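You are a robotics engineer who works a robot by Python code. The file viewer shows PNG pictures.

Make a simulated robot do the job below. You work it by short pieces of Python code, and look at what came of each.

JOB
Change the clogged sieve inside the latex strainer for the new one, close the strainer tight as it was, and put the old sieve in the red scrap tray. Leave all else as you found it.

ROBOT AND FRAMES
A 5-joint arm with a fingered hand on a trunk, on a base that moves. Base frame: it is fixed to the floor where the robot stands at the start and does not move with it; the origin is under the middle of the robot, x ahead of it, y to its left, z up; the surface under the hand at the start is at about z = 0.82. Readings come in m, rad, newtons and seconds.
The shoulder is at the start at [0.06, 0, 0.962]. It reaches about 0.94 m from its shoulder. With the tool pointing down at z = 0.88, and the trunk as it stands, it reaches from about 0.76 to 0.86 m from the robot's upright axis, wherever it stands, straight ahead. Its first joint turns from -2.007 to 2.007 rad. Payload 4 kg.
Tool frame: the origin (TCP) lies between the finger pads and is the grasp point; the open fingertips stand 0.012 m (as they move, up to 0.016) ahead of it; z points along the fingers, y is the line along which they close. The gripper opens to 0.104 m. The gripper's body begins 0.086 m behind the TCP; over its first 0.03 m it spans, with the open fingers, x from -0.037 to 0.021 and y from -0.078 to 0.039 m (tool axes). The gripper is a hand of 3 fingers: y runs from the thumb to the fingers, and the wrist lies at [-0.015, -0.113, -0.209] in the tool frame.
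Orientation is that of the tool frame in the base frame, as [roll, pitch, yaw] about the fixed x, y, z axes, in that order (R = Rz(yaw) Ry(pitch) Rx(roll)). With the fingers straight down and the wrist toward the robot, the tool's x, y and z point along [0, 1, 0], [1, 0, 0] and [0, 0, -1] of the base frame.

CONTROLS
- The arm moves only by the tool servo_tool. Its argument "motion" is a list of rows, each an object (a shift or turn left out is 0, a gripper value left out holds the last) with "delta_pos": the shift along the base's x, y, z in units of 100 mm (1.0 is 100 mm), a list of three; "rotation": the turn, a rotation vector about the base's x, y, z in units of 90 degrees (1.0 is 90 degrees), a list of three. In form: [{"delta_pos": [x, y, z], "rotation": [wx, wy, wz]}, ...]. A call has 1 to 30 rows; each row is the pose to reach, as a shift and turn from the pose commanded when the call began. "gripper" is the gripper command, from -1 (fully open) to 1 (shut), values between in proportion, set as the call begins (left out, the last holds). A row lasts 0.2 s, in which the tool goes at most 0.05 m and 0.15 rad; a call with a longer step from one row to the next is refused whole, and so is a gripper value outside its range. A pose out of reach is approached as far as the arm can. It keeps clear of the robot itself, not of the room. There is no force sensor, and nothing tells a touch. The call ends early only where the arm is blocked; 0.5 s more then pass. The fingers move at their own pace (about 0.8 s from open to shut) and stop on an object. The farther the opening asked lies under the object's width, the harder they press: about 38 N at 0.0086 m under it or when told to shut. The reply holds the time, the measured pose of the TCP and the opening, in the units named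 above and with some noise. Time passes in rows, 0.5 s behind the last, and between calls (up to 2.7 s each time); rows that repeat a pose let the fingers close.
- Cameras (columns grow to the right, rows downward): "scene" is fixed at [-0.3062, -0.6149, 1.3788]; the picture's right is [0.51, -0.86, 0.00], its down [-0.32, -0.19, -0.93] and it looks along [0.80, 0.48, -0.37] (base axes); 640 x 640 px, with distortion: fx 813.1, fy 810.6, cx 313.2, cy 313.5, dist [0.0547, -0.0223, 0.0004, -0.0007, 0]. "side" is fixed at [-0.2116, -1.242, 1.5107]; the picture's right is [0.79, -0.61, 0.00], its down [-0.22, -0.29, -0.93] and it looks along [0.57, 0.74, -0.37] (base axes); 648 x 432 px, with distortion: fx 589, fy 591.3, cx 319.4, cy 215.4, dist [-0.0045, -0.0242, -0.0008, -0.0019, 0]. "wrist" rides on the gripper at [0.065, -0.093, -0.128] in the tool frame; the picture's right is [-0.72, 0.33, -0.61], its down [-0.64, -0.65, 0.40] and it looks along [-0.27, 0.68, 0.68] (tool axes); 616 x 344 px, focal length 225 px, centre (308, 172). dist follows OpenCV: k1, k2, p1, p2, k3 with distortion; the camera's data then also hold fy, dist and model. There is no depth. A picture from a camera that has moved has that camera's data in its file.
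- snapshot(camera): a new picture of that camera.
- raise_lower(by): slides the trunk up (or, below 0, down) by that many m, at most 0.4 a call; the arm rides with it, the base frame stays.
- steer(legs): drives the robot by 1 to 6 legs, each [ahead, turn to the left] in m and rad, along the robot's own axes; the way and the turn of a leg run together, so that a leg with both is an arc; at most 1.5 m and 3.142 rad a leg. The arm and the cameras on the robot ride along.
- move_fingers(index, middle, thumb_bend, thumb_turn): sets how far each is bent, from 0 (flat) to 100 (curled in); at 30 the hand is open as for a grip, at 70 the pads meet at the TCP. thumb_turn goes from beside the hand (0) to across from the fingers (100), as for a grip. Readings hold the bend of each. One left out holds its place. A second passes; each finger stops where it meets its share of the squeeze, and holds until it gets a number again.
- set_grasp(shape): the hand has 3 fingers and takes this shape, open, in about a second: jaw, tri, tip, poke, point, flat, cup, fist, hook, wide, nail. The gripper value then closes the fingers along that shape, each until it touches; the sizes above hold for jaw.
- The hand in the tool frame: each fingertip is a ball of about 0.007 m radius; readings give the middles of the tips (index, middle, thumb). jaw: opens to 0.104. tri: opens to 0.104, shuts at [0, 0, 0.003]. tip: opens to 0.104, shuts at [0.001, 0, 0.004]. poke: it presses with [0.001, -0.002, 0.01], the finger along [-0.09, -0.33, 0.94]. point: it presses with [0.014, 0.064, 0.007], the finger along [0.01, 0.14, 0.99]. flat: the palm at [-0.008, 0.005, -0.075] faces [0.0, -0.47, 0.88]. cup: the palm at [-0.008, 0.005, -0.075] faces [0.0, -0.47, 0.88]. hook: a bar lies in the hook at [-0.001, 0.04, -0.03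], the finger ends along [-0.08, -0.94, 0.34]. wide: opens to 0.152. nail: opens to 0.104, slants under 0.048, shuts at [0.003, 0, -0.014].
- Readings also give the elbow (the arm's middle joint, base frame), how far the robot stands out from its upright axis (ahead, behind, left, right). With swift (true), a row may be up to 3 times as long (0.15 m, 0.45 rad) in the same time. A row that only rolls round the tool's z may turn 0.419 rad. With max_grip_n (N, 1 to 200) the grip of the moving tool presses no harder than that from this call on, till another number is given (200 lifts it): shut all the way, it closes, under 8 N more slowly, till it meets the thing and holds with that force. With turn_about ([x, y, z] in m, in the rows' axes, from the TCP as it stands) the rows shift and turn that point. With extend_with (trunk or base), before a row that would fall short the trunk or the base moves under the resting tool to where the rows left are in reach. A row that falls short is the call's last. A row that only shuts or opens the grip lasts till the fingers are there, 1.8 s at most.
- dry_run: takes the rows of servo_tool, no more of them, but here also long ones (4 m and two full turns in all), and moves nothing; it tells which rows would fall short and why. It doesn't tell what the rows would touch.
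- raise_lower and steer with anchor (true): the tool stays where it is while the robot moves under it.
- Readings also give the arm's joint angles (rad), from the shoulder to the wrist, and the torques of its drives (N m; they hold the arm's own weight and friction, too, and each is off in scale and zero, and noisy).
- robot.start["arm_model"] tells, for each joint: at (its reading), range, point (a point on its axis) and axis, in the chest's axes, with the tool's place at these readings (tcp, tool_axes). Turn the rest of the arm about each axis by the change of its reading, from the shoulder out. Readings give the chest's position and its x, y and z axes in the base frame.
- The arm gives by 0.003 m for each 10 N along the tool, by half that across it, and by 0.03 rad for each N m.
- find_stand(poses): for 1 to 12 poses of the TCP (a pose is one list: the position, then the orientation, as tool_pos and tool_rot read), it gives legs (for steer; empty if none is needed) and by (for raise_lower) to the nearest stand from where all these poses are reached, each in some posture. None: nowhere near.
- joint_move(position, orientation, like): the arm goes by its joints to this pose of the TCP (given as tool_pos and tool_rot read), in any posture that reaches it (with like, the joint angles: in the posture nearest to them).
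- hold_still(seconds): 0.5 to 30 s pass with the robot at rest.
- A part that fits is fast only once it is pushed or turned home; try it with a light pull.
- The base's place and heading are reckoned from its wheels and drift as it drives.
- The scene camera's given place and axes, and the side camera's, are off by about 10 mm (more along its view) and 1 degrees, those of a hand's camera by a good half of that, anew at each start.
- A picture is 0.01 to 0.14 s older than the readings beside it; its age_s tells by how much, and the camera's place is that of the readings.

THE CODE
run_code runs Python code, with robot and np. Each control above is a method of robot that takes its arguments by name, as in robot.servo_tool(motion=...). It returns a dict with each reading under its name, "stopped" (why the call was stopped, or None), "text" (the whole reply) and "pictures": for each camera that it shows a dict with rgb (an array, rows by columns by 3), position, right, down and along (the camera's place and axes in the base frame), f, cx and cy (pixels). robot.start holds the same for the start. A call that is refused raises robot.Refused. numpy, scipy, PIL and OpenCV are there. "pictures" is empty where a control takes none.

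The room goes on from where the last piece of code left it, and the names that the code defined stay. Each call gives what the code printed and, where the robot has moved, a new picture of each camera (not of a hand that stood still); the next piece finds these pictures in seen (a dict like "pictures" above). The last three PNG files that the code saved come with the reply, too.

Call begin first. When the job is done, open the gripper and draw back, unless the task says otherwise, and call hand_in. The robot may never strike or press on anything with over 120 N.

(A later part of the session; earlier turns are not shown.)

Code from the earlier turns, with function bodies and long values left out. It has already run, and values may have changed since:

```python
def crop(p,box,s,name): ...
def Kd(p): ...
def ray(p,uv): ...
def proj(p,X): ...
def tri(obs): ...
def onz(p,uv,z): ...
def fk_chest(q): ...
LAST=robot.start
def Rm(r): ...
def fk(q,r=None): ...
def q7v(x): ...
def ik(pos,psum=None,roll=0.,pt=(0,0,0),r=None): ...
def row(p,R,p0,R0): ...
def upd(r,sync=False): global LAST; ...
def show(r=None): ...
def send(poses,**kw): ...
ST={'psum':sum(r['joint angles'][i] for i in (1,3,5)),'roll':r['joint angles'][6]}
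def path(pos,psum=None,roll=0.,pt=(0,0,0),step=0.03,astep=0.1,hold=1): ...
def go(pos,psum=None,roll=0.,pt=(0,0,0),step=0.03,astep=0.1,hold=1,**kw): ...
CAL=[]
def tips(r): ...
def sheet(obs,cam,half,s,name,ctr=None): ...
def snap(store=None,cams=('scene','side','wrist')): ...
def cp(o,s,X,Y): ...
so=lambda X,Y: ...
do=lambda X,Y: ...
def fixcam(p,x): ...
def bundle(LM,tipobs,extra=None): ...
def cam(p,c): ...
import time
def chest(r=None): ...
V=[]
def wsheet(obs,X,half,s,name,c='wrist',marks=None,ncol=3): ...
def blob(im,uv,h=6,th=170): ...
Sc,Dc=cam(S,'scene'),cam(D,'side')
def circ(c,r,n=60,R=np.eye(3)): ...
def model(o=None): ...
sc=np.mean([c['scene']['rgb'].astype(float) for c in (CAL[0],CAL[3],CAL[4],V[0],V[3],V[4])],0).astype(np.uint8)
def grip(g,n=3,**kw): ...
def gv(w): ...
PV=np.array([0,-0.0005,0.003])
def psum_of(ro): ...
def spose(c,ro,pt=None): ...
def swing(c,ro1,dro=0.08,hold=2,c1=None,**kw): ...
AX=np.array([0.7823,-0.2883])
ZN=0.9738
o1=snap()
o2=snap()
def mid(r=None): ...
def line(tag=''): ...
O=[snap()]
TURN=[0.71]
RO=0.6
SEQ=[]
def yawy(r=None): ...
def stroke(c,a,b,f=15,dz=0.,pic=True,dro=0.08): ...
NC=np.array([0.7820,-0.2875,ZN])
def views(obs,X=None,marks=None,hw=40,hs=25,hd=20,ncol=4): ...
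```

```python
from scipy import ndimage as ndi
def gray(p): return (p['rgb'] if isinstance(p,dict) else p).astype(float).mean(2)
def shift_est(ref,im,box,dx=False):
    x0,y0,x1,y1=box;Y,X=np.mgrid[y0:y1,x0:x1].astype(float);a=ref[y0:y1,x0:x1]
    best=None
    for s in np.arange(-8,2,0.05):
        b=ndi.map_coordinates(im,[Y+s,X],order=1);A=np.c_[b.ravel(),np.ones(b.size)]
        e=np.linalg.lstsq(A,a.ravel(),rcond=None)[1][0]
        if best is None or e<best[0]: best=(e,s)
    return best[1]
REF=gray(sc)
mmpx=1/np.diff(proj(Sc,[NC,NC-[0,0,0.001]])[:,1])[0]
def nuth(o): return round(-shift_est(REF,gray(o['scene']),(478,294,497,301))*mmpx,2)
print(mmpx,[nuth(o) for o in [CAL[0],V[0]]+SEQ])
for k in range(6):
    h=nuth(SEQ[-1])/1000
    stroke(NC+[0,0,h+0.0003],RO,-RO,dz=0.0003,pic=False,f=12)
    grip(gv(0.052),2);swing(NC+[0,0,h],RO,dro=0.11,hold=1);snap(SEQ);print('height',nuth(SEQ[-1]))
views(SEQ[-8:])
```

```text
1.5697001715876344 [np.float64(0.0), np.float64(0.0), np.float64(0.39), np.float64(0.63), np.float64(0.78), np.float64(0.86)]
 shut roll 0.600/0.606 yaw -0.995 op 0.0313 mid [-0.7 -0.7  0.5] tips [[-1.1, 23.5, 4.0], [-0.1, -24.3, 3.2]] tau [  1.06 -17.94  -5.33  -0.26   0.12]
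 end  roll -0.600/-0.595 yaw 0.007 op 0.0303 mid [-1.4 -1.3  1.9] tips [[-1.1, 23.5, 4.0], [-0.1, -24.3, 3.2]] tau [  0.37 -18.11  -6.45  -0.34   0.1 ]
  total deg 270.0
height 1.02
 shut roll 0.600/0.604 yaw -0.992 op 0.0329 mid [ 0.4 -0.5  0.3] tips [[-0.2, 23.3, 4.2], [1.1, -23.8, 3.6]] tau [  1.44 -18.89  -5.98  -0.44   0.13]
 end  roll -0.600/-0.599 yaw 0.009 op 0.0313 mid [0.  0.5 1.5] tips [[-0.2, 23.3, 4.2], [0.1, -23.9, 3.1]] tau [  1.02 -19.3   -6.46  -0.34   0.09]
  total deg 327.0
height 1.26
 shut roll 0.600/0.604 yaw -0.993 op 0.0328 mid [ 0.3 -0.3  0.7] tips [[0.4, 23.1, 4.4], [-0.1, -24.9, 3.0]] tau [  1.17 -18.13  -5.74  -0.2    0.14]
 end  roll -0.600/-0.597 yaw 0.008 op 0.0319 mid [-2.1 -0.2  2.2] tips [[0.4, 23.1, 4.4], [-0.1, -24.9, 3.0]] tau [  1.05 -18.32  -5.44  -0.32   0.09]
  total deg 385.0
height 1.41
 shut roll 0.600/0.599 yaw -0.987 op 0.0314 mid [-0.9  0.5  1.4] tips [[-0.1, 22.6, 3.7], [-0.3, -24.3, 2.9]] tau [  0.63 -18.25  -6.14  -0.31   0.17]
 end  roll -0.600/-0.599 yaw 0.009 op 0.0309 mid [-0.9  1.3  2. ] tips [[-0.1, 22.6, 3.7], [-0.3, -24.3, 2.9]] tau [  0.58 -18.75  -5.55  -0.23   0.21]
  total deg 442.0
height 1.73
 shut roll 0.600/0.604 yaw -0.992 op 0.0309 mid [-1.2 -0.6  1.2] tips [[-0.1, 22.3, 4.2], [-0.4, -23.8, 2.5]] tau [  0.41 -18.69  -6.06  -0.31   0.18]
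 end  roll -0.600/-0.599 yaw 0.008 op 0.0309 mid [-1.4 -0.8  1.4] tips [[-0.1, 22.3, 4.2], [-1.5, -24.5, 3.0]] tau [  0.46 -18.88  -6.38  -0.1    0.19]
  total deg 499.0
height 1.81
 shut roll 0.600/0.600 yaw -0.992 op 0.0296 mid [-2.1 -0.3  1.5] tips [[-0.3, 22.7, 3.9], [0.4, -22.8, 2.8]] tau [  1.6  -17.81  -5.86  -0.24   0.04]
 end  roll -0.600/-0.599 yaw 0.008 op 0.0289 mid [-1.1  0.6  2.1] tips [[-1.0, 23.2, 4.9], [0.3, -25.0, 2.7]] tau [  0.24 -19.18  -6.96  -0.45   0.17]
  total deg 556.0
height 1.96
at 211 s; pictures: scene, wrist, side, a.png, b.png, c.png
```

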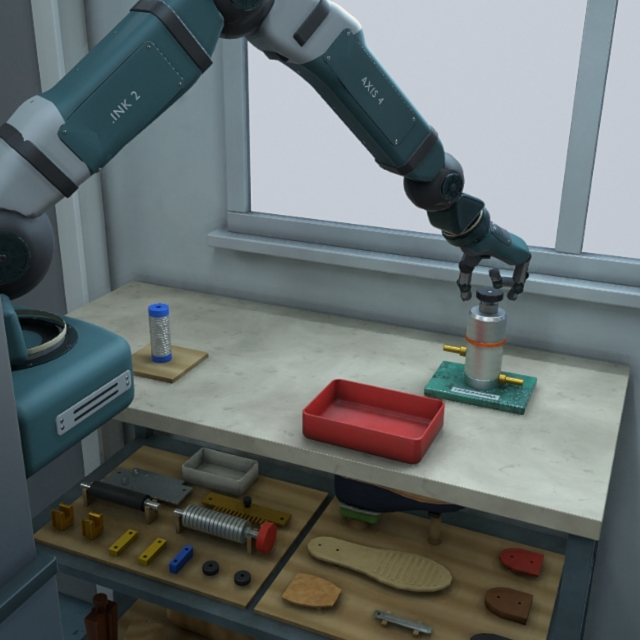

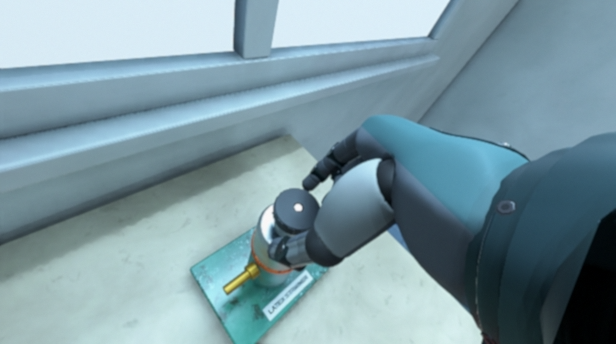

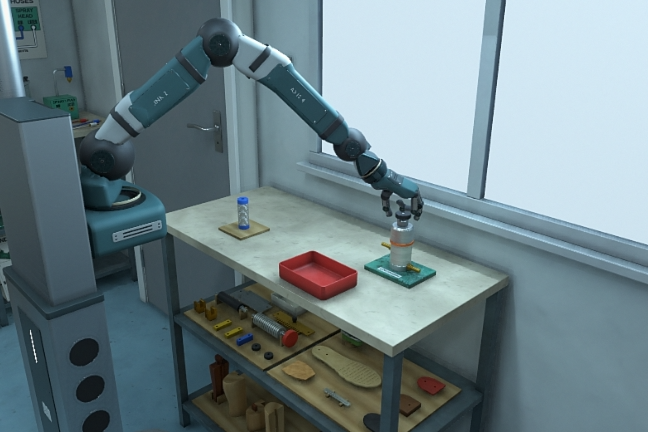

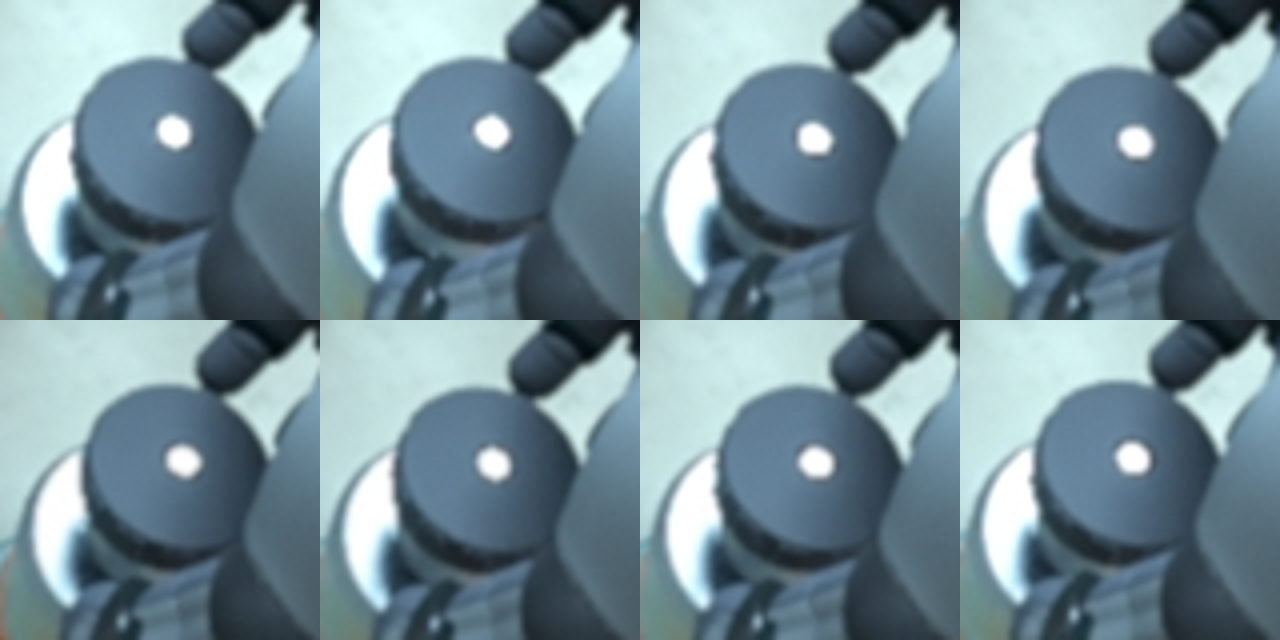

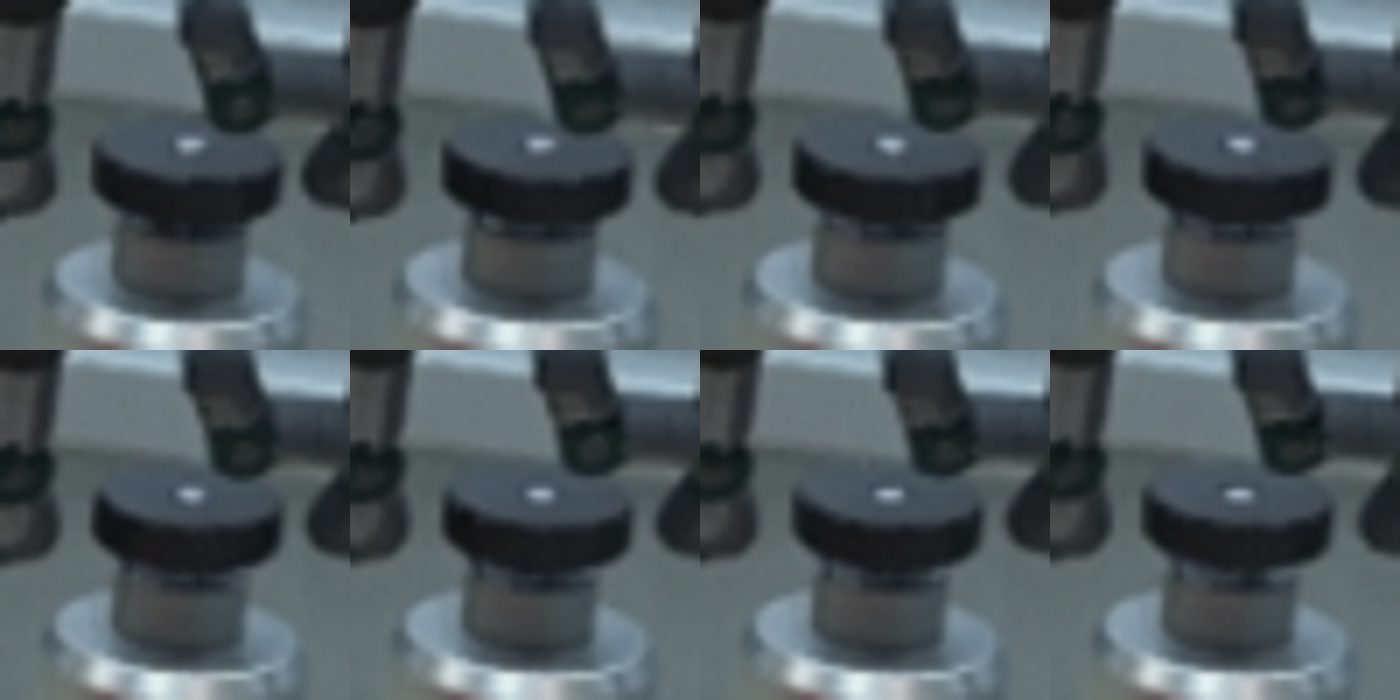

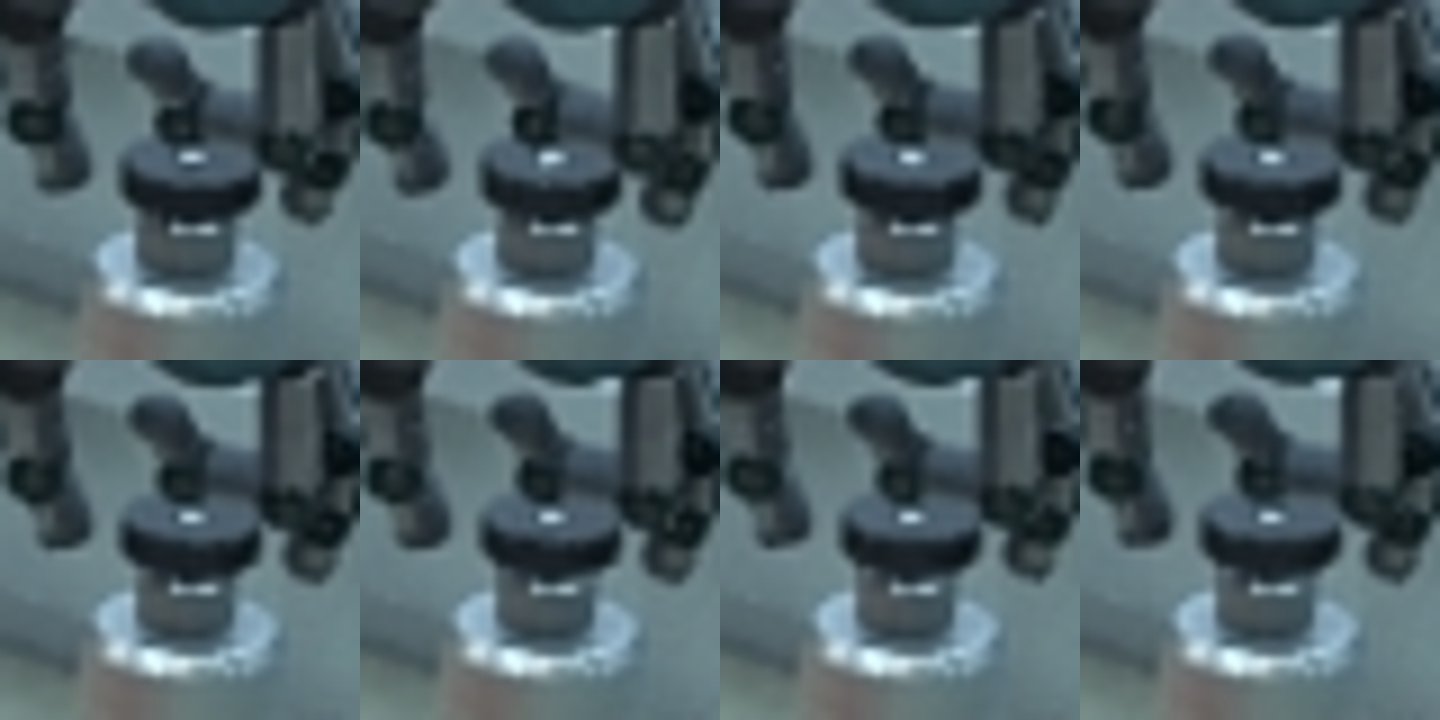

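```python
HS=[nuth(SEQ[-1])]
def shift_est(ref,im,box,lo=-14):
    x0,y0,x1,y1=box;Y,X=np.mgrid[y0:y1,x0:x1].astype(float);a=ref[y0:y1,x0:x1]
    best=None
    for s in np.arange(lo,2,0.04):
        b=ndi.map_coordinates(im,[Y+s,X-0.09*s],order=1)
        e=np.var(a-b)
        if best is None or e<best[0]: best=(e,s)
    return best[1]
print([nuth(o) for o in SEQ])
def cyc(n,sgn=1,f=12,RO=0.65):
    for k in range(n):
        h=HS[-1]/1000;c=NC+[0,0,h]
        grip(1,4,max_grip_n=f);y0=yawy();op0=LAST['opening']
        swing(c,-sgn*RO,dro=0.1,hold=1,c1=c+[0,0,sgn*0.0004]);TURN.append(yawy()-y0)
        s='op %.4f %.4f mid %s tips %s tau %s'%(op0,LAST['opening'],((mid()-c)*1000).round(1),(np.array(LAST['fingertips'])[[0,2],0]*1000).round(1),np.array(LAST['joint torques'])[[0,1,3,5,6]])
        grip(gv(0.052),2);swing(c,sgn*RO,dro=0.11,hold=1);snap(SEQ);HS.append(nuth(SEQ[-1]))
        print('deg',np.degrees(sum(TURN)).round(0),'h',HS[-1],s)
        if LAST['stopped'] or abs(HS[-1]-HS[-2])>0.7 or (len(HS)>2 and sgn*(HS[-1]-HS[-3])<0.1): print('break');break
HS=[nuth(SEQ[-1])]
cyc(8)
views(SEQ[-8:])
```

```text
[np.float64(0.38), np.float64(0.69), np.float64(0.82), np.float64(0.88), np.float64(1.07), np.float64(1.32), np.float64(1.44), np.float64(1.7), np.float64(1.76), np.float64(1.95)]
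deg 616.0 h 2.2 op 0.0315 0.0305 mid [-0.2 -0.5  0.1] tips [-0.7 -1. ] tau [ -0.02 -19.46  -6.04  -0.29   0.15]
deg 677.0 h 2.45 op 0.0320 0.0302 mid [ 0.5 -0.4  1.1] tips [ 0.9 -1.7] tau [  0.65 -18.66  -6.63  -0.13   0.15]
deg 739.0 h 2.64 op 0.0310 0.0309 mid [ 0.  -0.2  0.8] tips [-0.1 -0.6] tau [  0.66 -17.92  -6.46  -0.01   0.26]
deg 801.0 h 2.89 op 0.0287 0.0287 mid [-1.6  0.5  1.9] tips [-0.2 -0.6] tau [  0.83 -19.1   -5.88  -0.18   0.17]
deg 862.0 h 3.01 op 0.0290 0.0288 mid [-1.4  0.1 -1.5] tips [-0.1 -0.3] tau [  0.08 -18.06  -4.67   0.24   0.13]
deg 924.0 h 3.2 op 0.0331 0.0331 mid [-0.2 -0.4  0.7] tips [ 0.4 -0.7] tau [  0.96 -19.02  -7.37  -0.71   0.2 ]
deg 985.0 h 3.52 op 0.0337 0.0336 mid [-0.5 -0.1  0.3] tips [-0.3  0.3] tau [  0.25 -17.22  -6.65  -0.38   0.24]
deg 1047.0 h 3.77 op 0.0320 0.0322 mid [-0.6 -0.3  1.1] tips [-0.2 -1.3] tau [  0.06 -19.07  -6.02  -0.19   0.25]
at 286 s; pictures: scene, wrist, side, a.png, b.png, c.png
```

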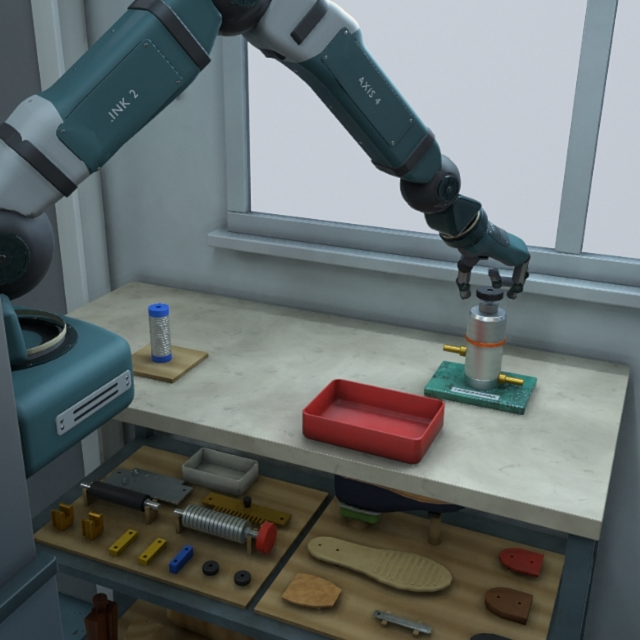

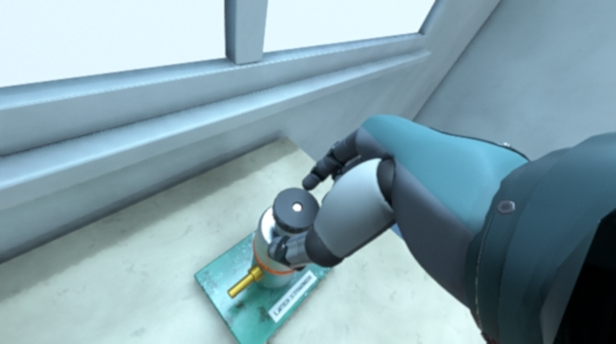

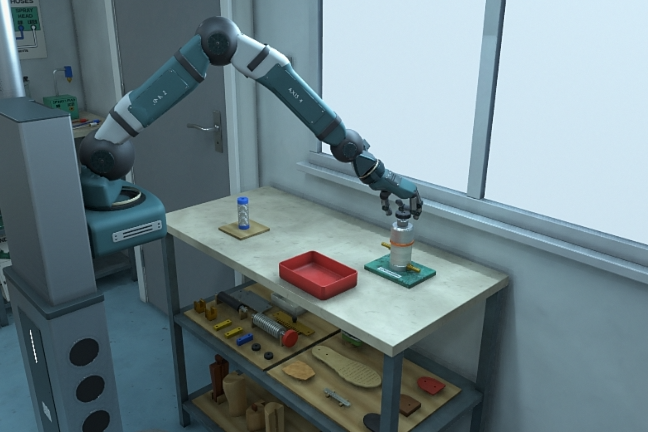

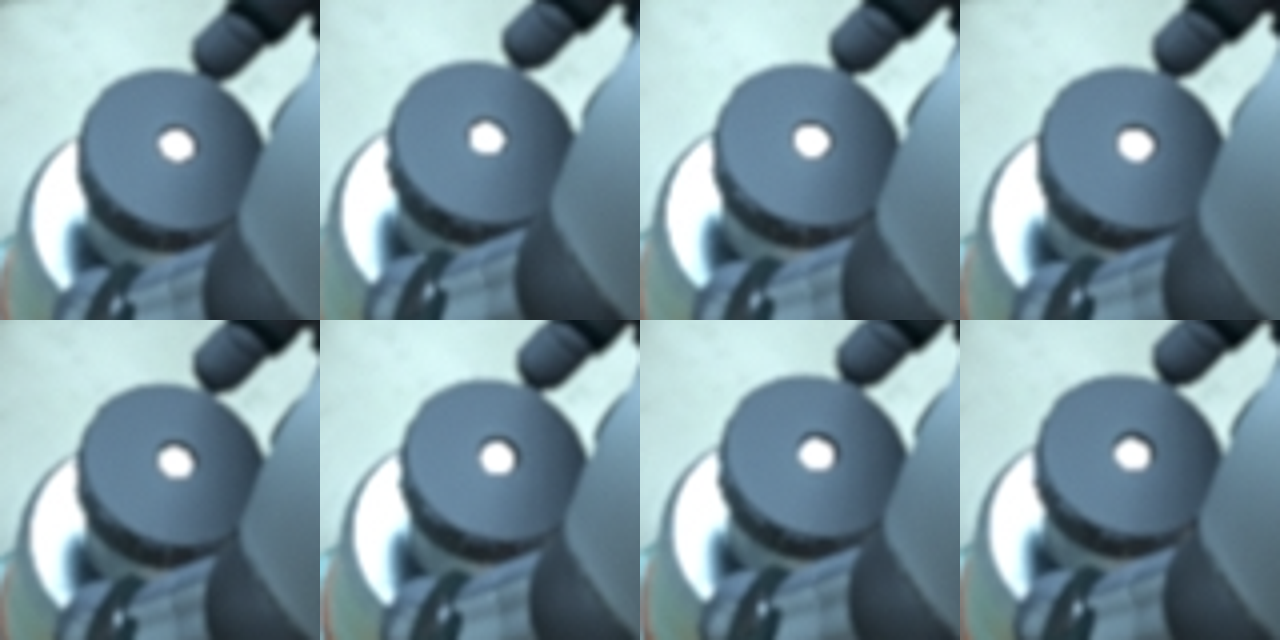

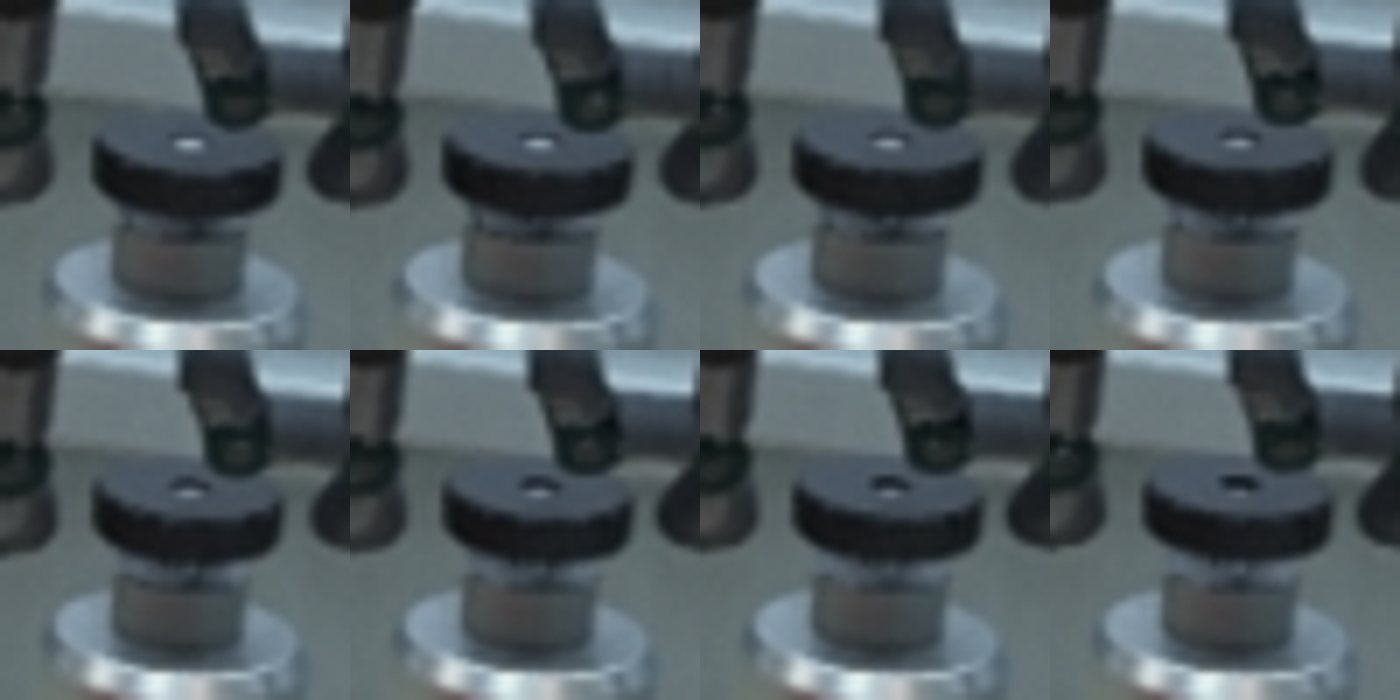

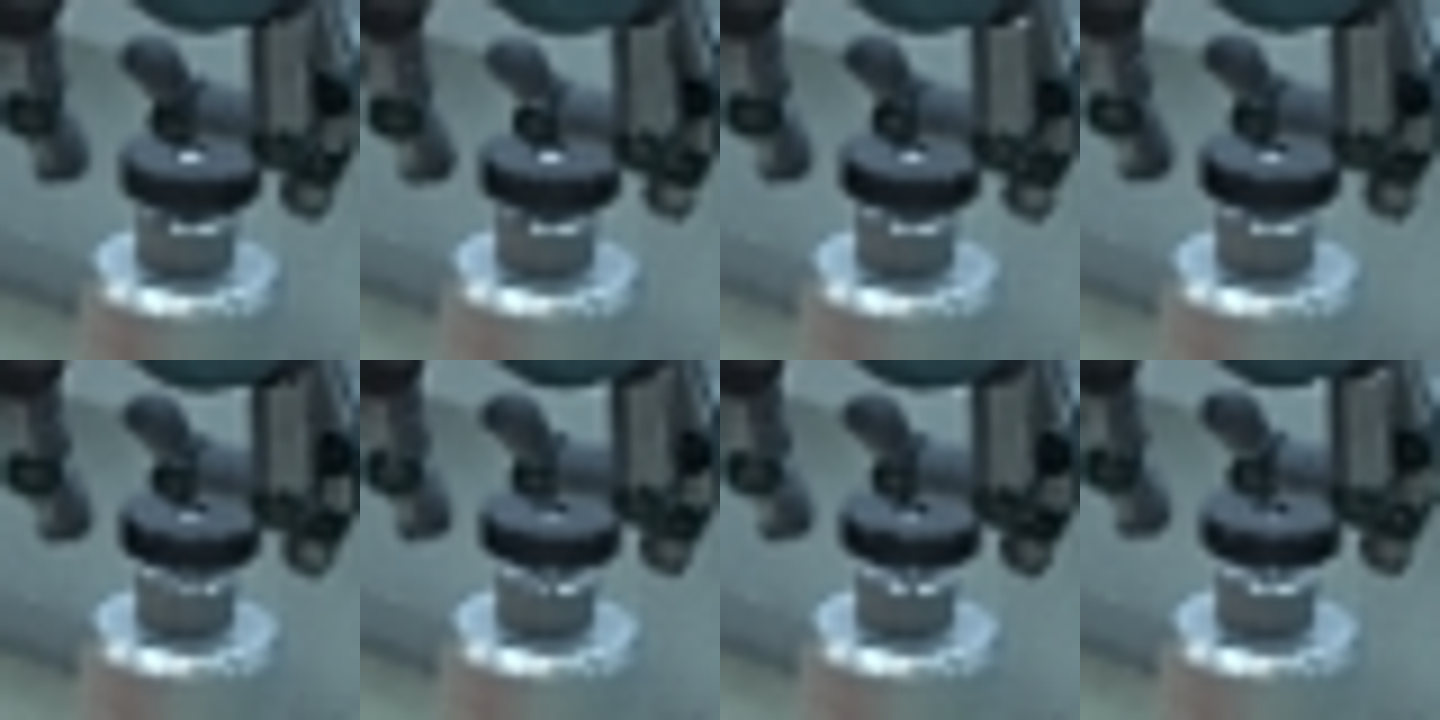

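```python
t0=time.time();cyc(12,RO=0.65);print(time.time()-t0)
views(SEQ[-12::3]+SEQ[-4:])
```

```text
deg 1108.0 h 3.96 op 0.0324 0.0328 mid [-0.8 -0.2  1.1] tips [-0.5 -0.1] tau [  0.22 -19.08  -6.52  -0.35   0.19]
deg 1170.0 h 4.21 op 0.0314 0.0310 mid [-1.5  0.3 -0.3] tips [-0.8  0. ] tau [  0.72 -18.24  -5.83  -0.02   0.21]
deg 1232.0 h 4.4 op 0.0319 0.0312 mid [-1.1  0.4  0.4] tips [0.  0.4] tau [  0.42 -18.18  -5.89  -0.1    0.2 ]
deg 1293.0 h 4.52 op 0.0313 0.0291 mid [-0.6 -1.3  0.2] tips [-0.9 -1.9] tau [  0.88 -18.85  -5.89  -0.21   0.16]
deg 1355.0 h 4.65 op 0.0314 0.0315 mid [-0.9  0.3 -0.1] tips [ 0.5 -0.1] tau [  0.51 -17.27  -6.58  -0.29   0.11]
deg 1417.0 h 5.15 op 0.0336 0.0336 mid [ 0.2  1.4 -0.8] tips [-0.1 -0.5] tau [ -1.03 -18.02  -6.5   -0.33   0.27]
deg 1478.0 h 5.34 op 0.0320 0.0311 mid [-0.7  0.4  1.6] tips [-0.1  0.3] tau [ -0.24 -17.47  -4.78   0.11   0.32]
deg 1540.0 h 5.15 op 0.0308 0.0304 mid [-0.8  0.6  1.2] tips [-0.3 -1. ] tau [  2.11 -18.07  -4.74  -0.04   0.1 ]
break
83.93784356117249
at 363 s; pictures: scene, wrist, side, a.png, b.png, c.png
```

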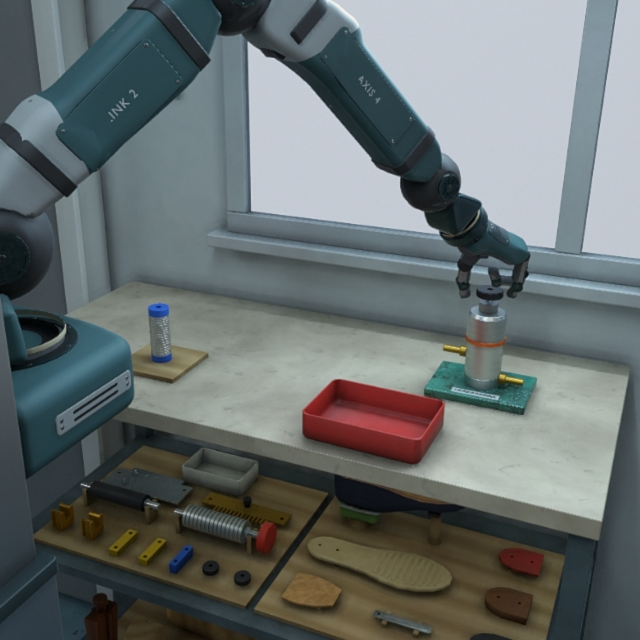

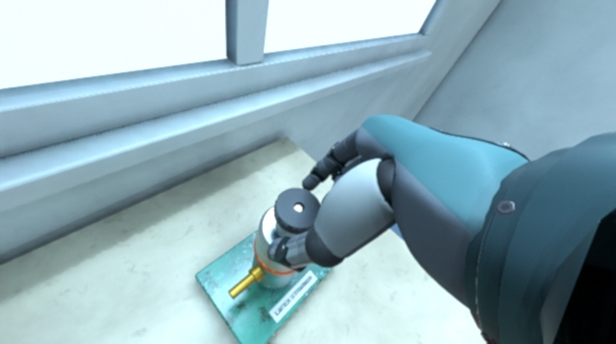

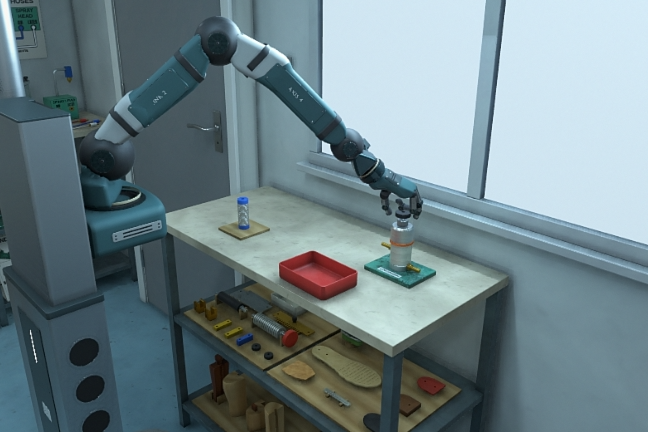

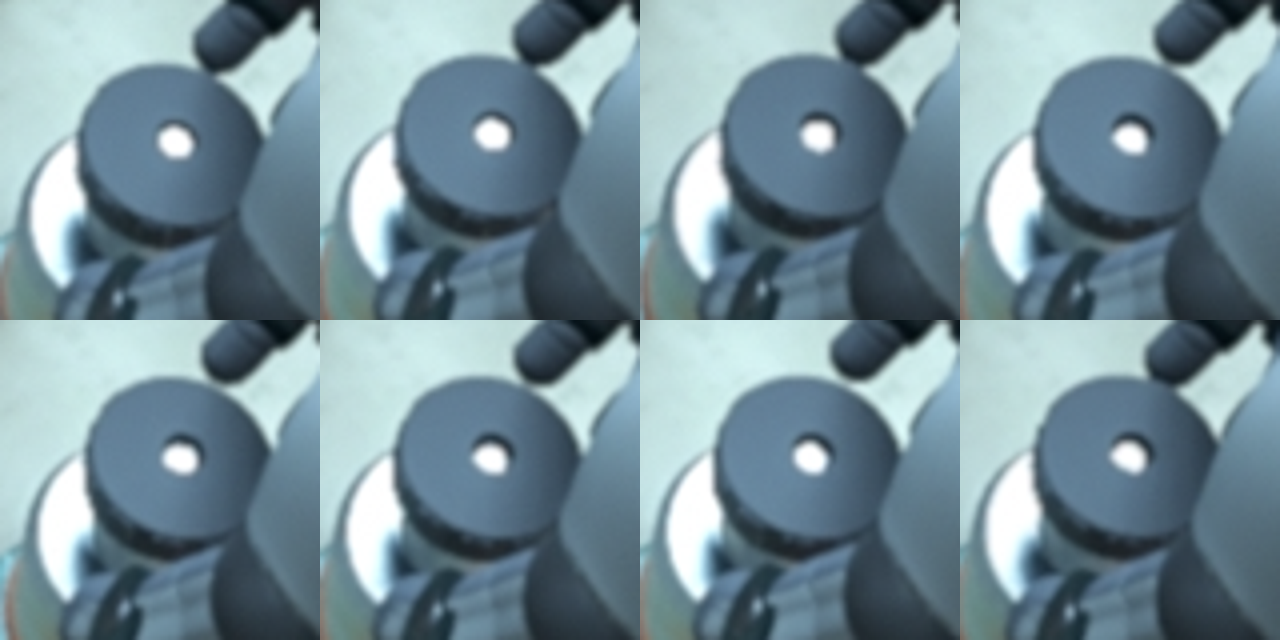

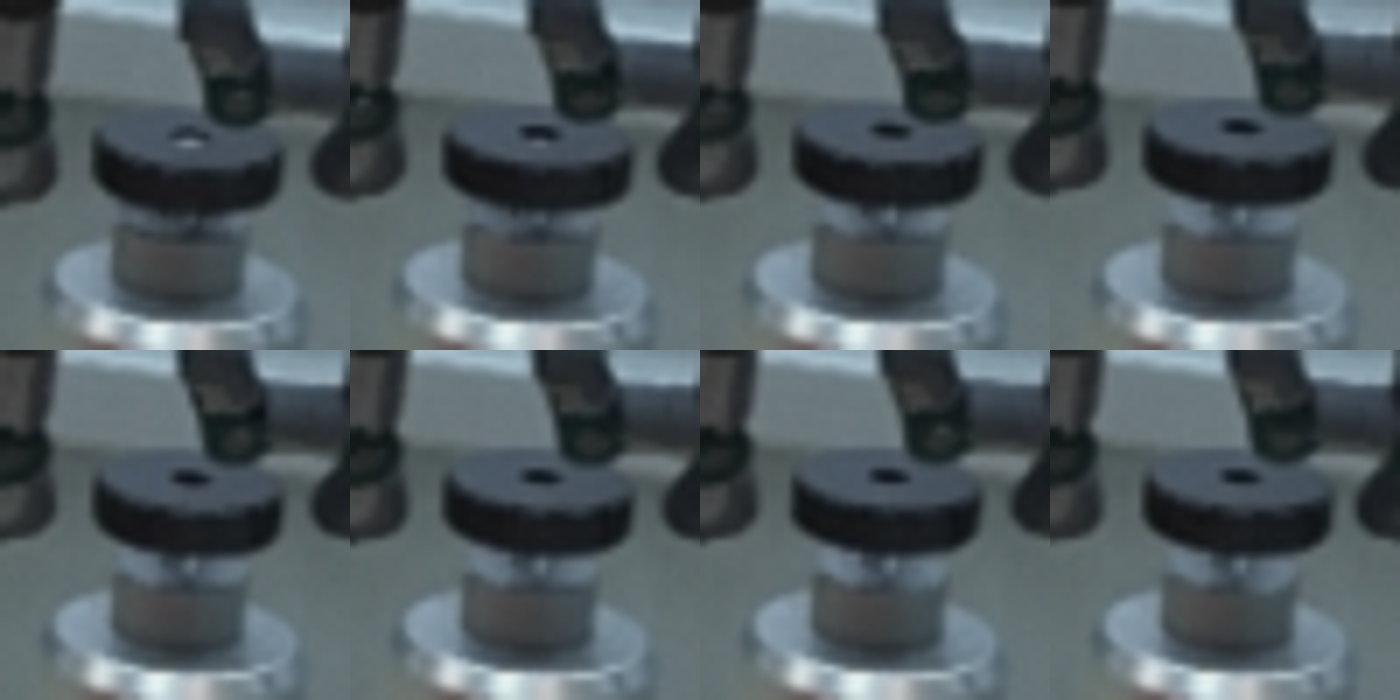

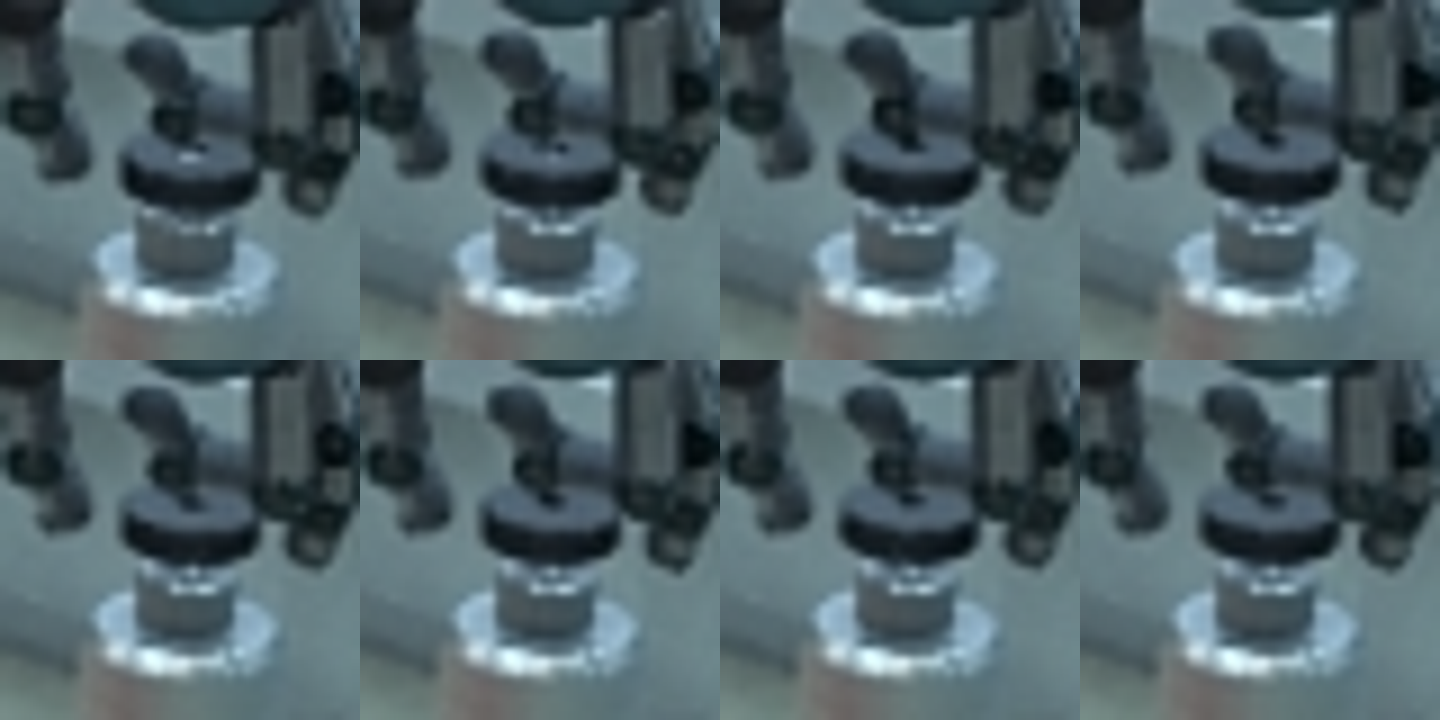

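```python
c=NC+[0,0,0.0052]
swing(c,0.,dro=0.11,hold=0);go(c+[0,0,0.045],pt=PV,step=0.015)
upd(robot.set_grasp(shape='tri'));grip(gv(0.055),4)
go(c,pt=PV,step=0.01,hold=2);O=[snap()];show()
grip(1,6,max_grip_n=8);show();print(LAST['fingertips']);O.append(snap())
go(c+[0,0,0.004],pt=PV,step=0.001,hold=2);show();print(LAST['fingertips']);O.append(snap())
views(O,hw=40,hs=25,hd=20)
```

```text
t 369.7 stop None pos [0.7813, -0.2866, 0.9818] rot [3.137, 0.001, 1.076] open 0.0561 bend [48.0, 49.0, 48.0, 100.0] 
   q [0.599, 0.752, 0.0, 1.489, 0.0, 0.25, 0.0] tau [1.61, -18.87, 0.32, -7.18, 0.05, -0.54, 0.16] chest [0.121, 0.0137, 1.1625] 
   err [-0.0011  0.0011 -0.0002] [-0.0033 -0.0036  0.0004]
t 372.1 stop None pos [0.7818, -0.2868, 0.9819] rot [3.137, 0.001, 1.076] open 0.0302 bend [59.0, 59.0, 58.0, 100.0] 
   q [0.599, 0.752, 0.0, 1.489, 0.0, 0.251, 0.0] tau [1.66, -19.15, 0.55, -6.46, 0.12, -0.23, 0.19] chest [0.1213, 0.0136, 1.1625] 
   err [-0.0006  0.0009 -0.0001] [-0.0033 -0.0036  0.0004]
[[0.0087, 0.0211, 0.0045], [-0.0083, 0.0221, 0.0036], [-0.0001, -0.0235, 0.0027]]
t 373.6 stop None pos [0.7828, -0.2878, 0.987] rot [3.137, 0.001, 1.076] open 0.0299 bend [59.0, 59.0, 58.0, 100.0] 
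   q [0.599, 0.749, 0.0, 1.487, 0.0, 0.257, 0.0] tau [1.44, -19.37, 0.33, -6.81, 0.05, -0.54, 0.18] chest [0.1212, 0.0136, 1.1625] 
   err [ 0.0004 -0.0001  0.001 ] [-0.0033 -0.0036  0.0004]
[[0.0087, 0.0211, 0.0045], [-0.0083, 0.0221, 0.0036], [-0.0001, -0.0235, 0.0027]]
at 374 s; pictures: scene, wrist, side, a.png, b.png, c.png
```

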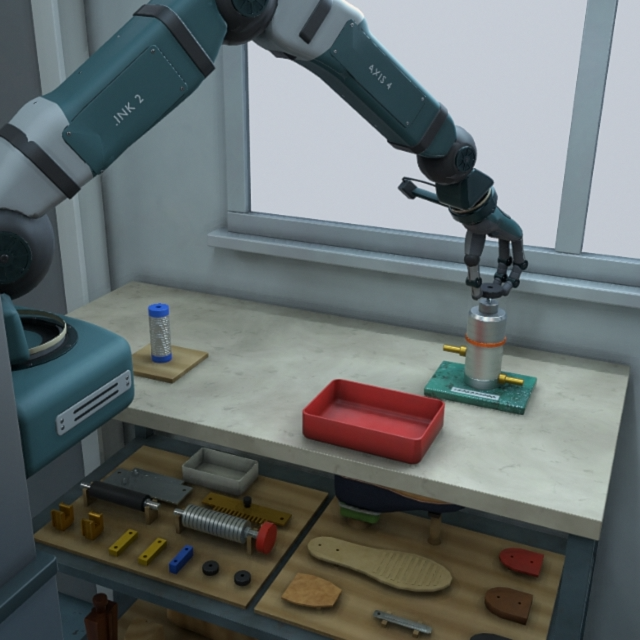

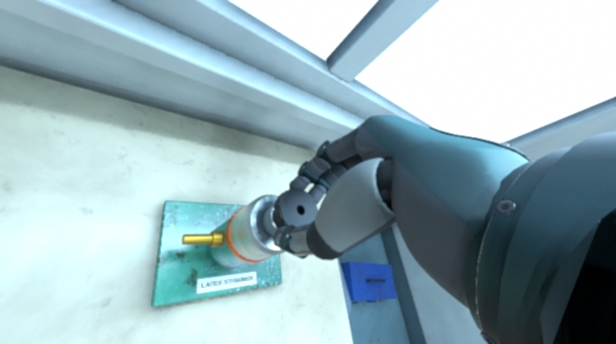

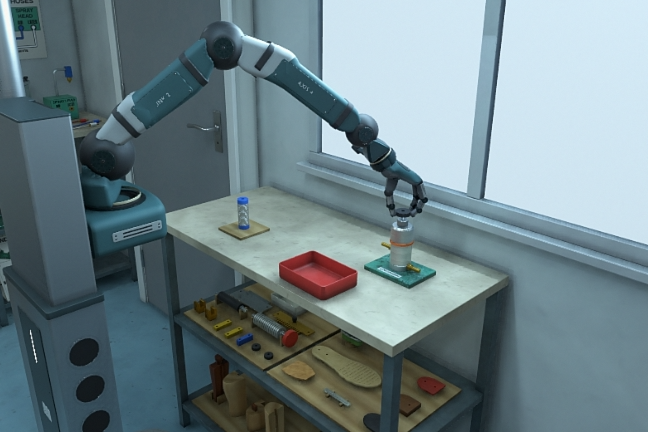

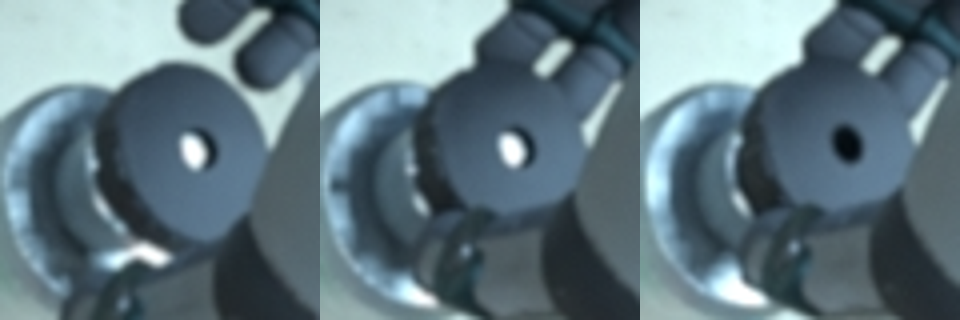

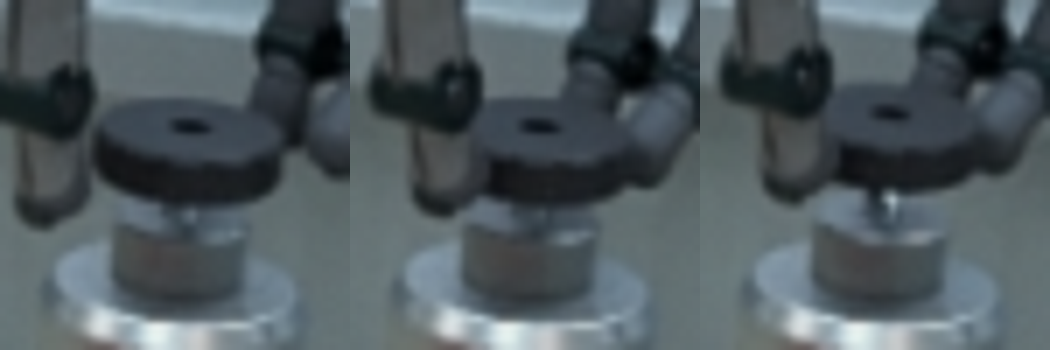

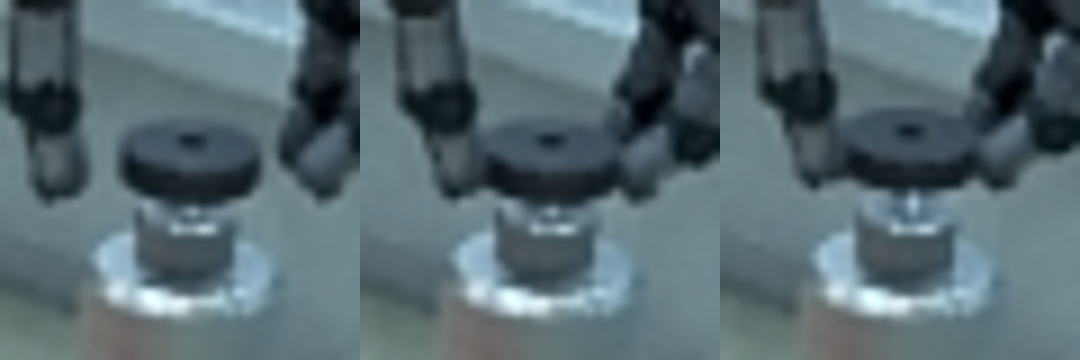

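```python
NUTREF={'c':c.copy(),'obs':O}
O=[]
go(c+[0,0,0.012],pt=PV,step=0.002,hold=2);show();snap(O)
go(c+[0,0,0.022],pt=PV,step=0.003,hold=2);show();snap(O)
go(c+[0,0,0.05],pt=PV,step=0.006,hold=2);show();snap(O);print(LAST['fingertips'])
NUTREF['lift']=O
views(O,X=NC+[0,0,0.02],hw=45,hs=36,hd=26)
NP=np.array([0.74,-0.10])
go((*NP,1.03),pt=PV,step=0.02);go((*NP,0.85),pt=PV,step=0.02,hold=2);show()
```

```text
t 375.1 stop None pos [0.7813, -0.2882, 0.9955] rot [3.137, 0.001, 1.076] open 0.0299 bend [59.0, 59.0, 58.0, 100.0] 
   q [0.599, 0.735, 0.0, 1.485, 0.0, 0.272, 0.0] tau [1.57, -18.7, 0.5, -6.9, 0.03, -0.48, 0.17] chest [0.1212, 0.0136, 1.1625] 
   err [-0.0011 -0.0005  0.0015] [-0.0033 -0.0036  0.0004]
t 376.4 stop None pos [0.7808, -0.2877, 1.0046] rot [3.137, 0.001, 1.076] open 0.0299 bend [59.0, 59.0, 58.0, 100.0] 
   q [0.599, 0.717, 0.0, 1.48, 0.0, 0.295, 0.0] tau [1.51, -18.57, 0.36, -7.63, 0.08, -0.6, 0.17] chest [0.1212, 0.0136, 1.1625] 
   err [-0.0016  0.      0.0006] [-0.0033 -0.0036  0.0004]
t 377.9 stop None pos [0.7798, -0.2863, 1.0347] rot [3.137, 0.001, 1.076] open 0.0299 bend [59.0, 59.0, 58.0, 100.0] 
   q [0.599, 0.675, 0.0, 1.466, 0.0, 0.351, 0.0] tau [1.41, -17.89, 0.19, -7.75, 0.0, -0.54, 0.2] chest [0.1212, 0.0136, 1.1625] 
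   err [-0.0026  0.0014  0.0027] [-0.0033 -0.0036  0.0004]
[[0.0087, 0.0211, 0.0045], [-0.0083, 0.0221, 0.0036], [-0.0001, -0.0235, 0.0027]]
t 382.9 stop None pos [0.7396, -0.099, 0.8547] rot [3.141, 0.0, 1.333] open 0.0292 bend [59.0, 59.0, 58.0, 100.0] 
   q [0.342, 0.812, 0.0, 1.887, 0.0, -0.202, 0.002] tau [1.32, -17.2, 0.97, -4.38, 0.09, -0.59, 0.17] chest [0.1209, 0.0138, 1.1625] 
   err [-0.0009  0.0011  0.0017] [-0.0003 -0.0007 -0.    ]
at 383 s; pictures: scene, wrist, side, a.png, b.png, c.png
```

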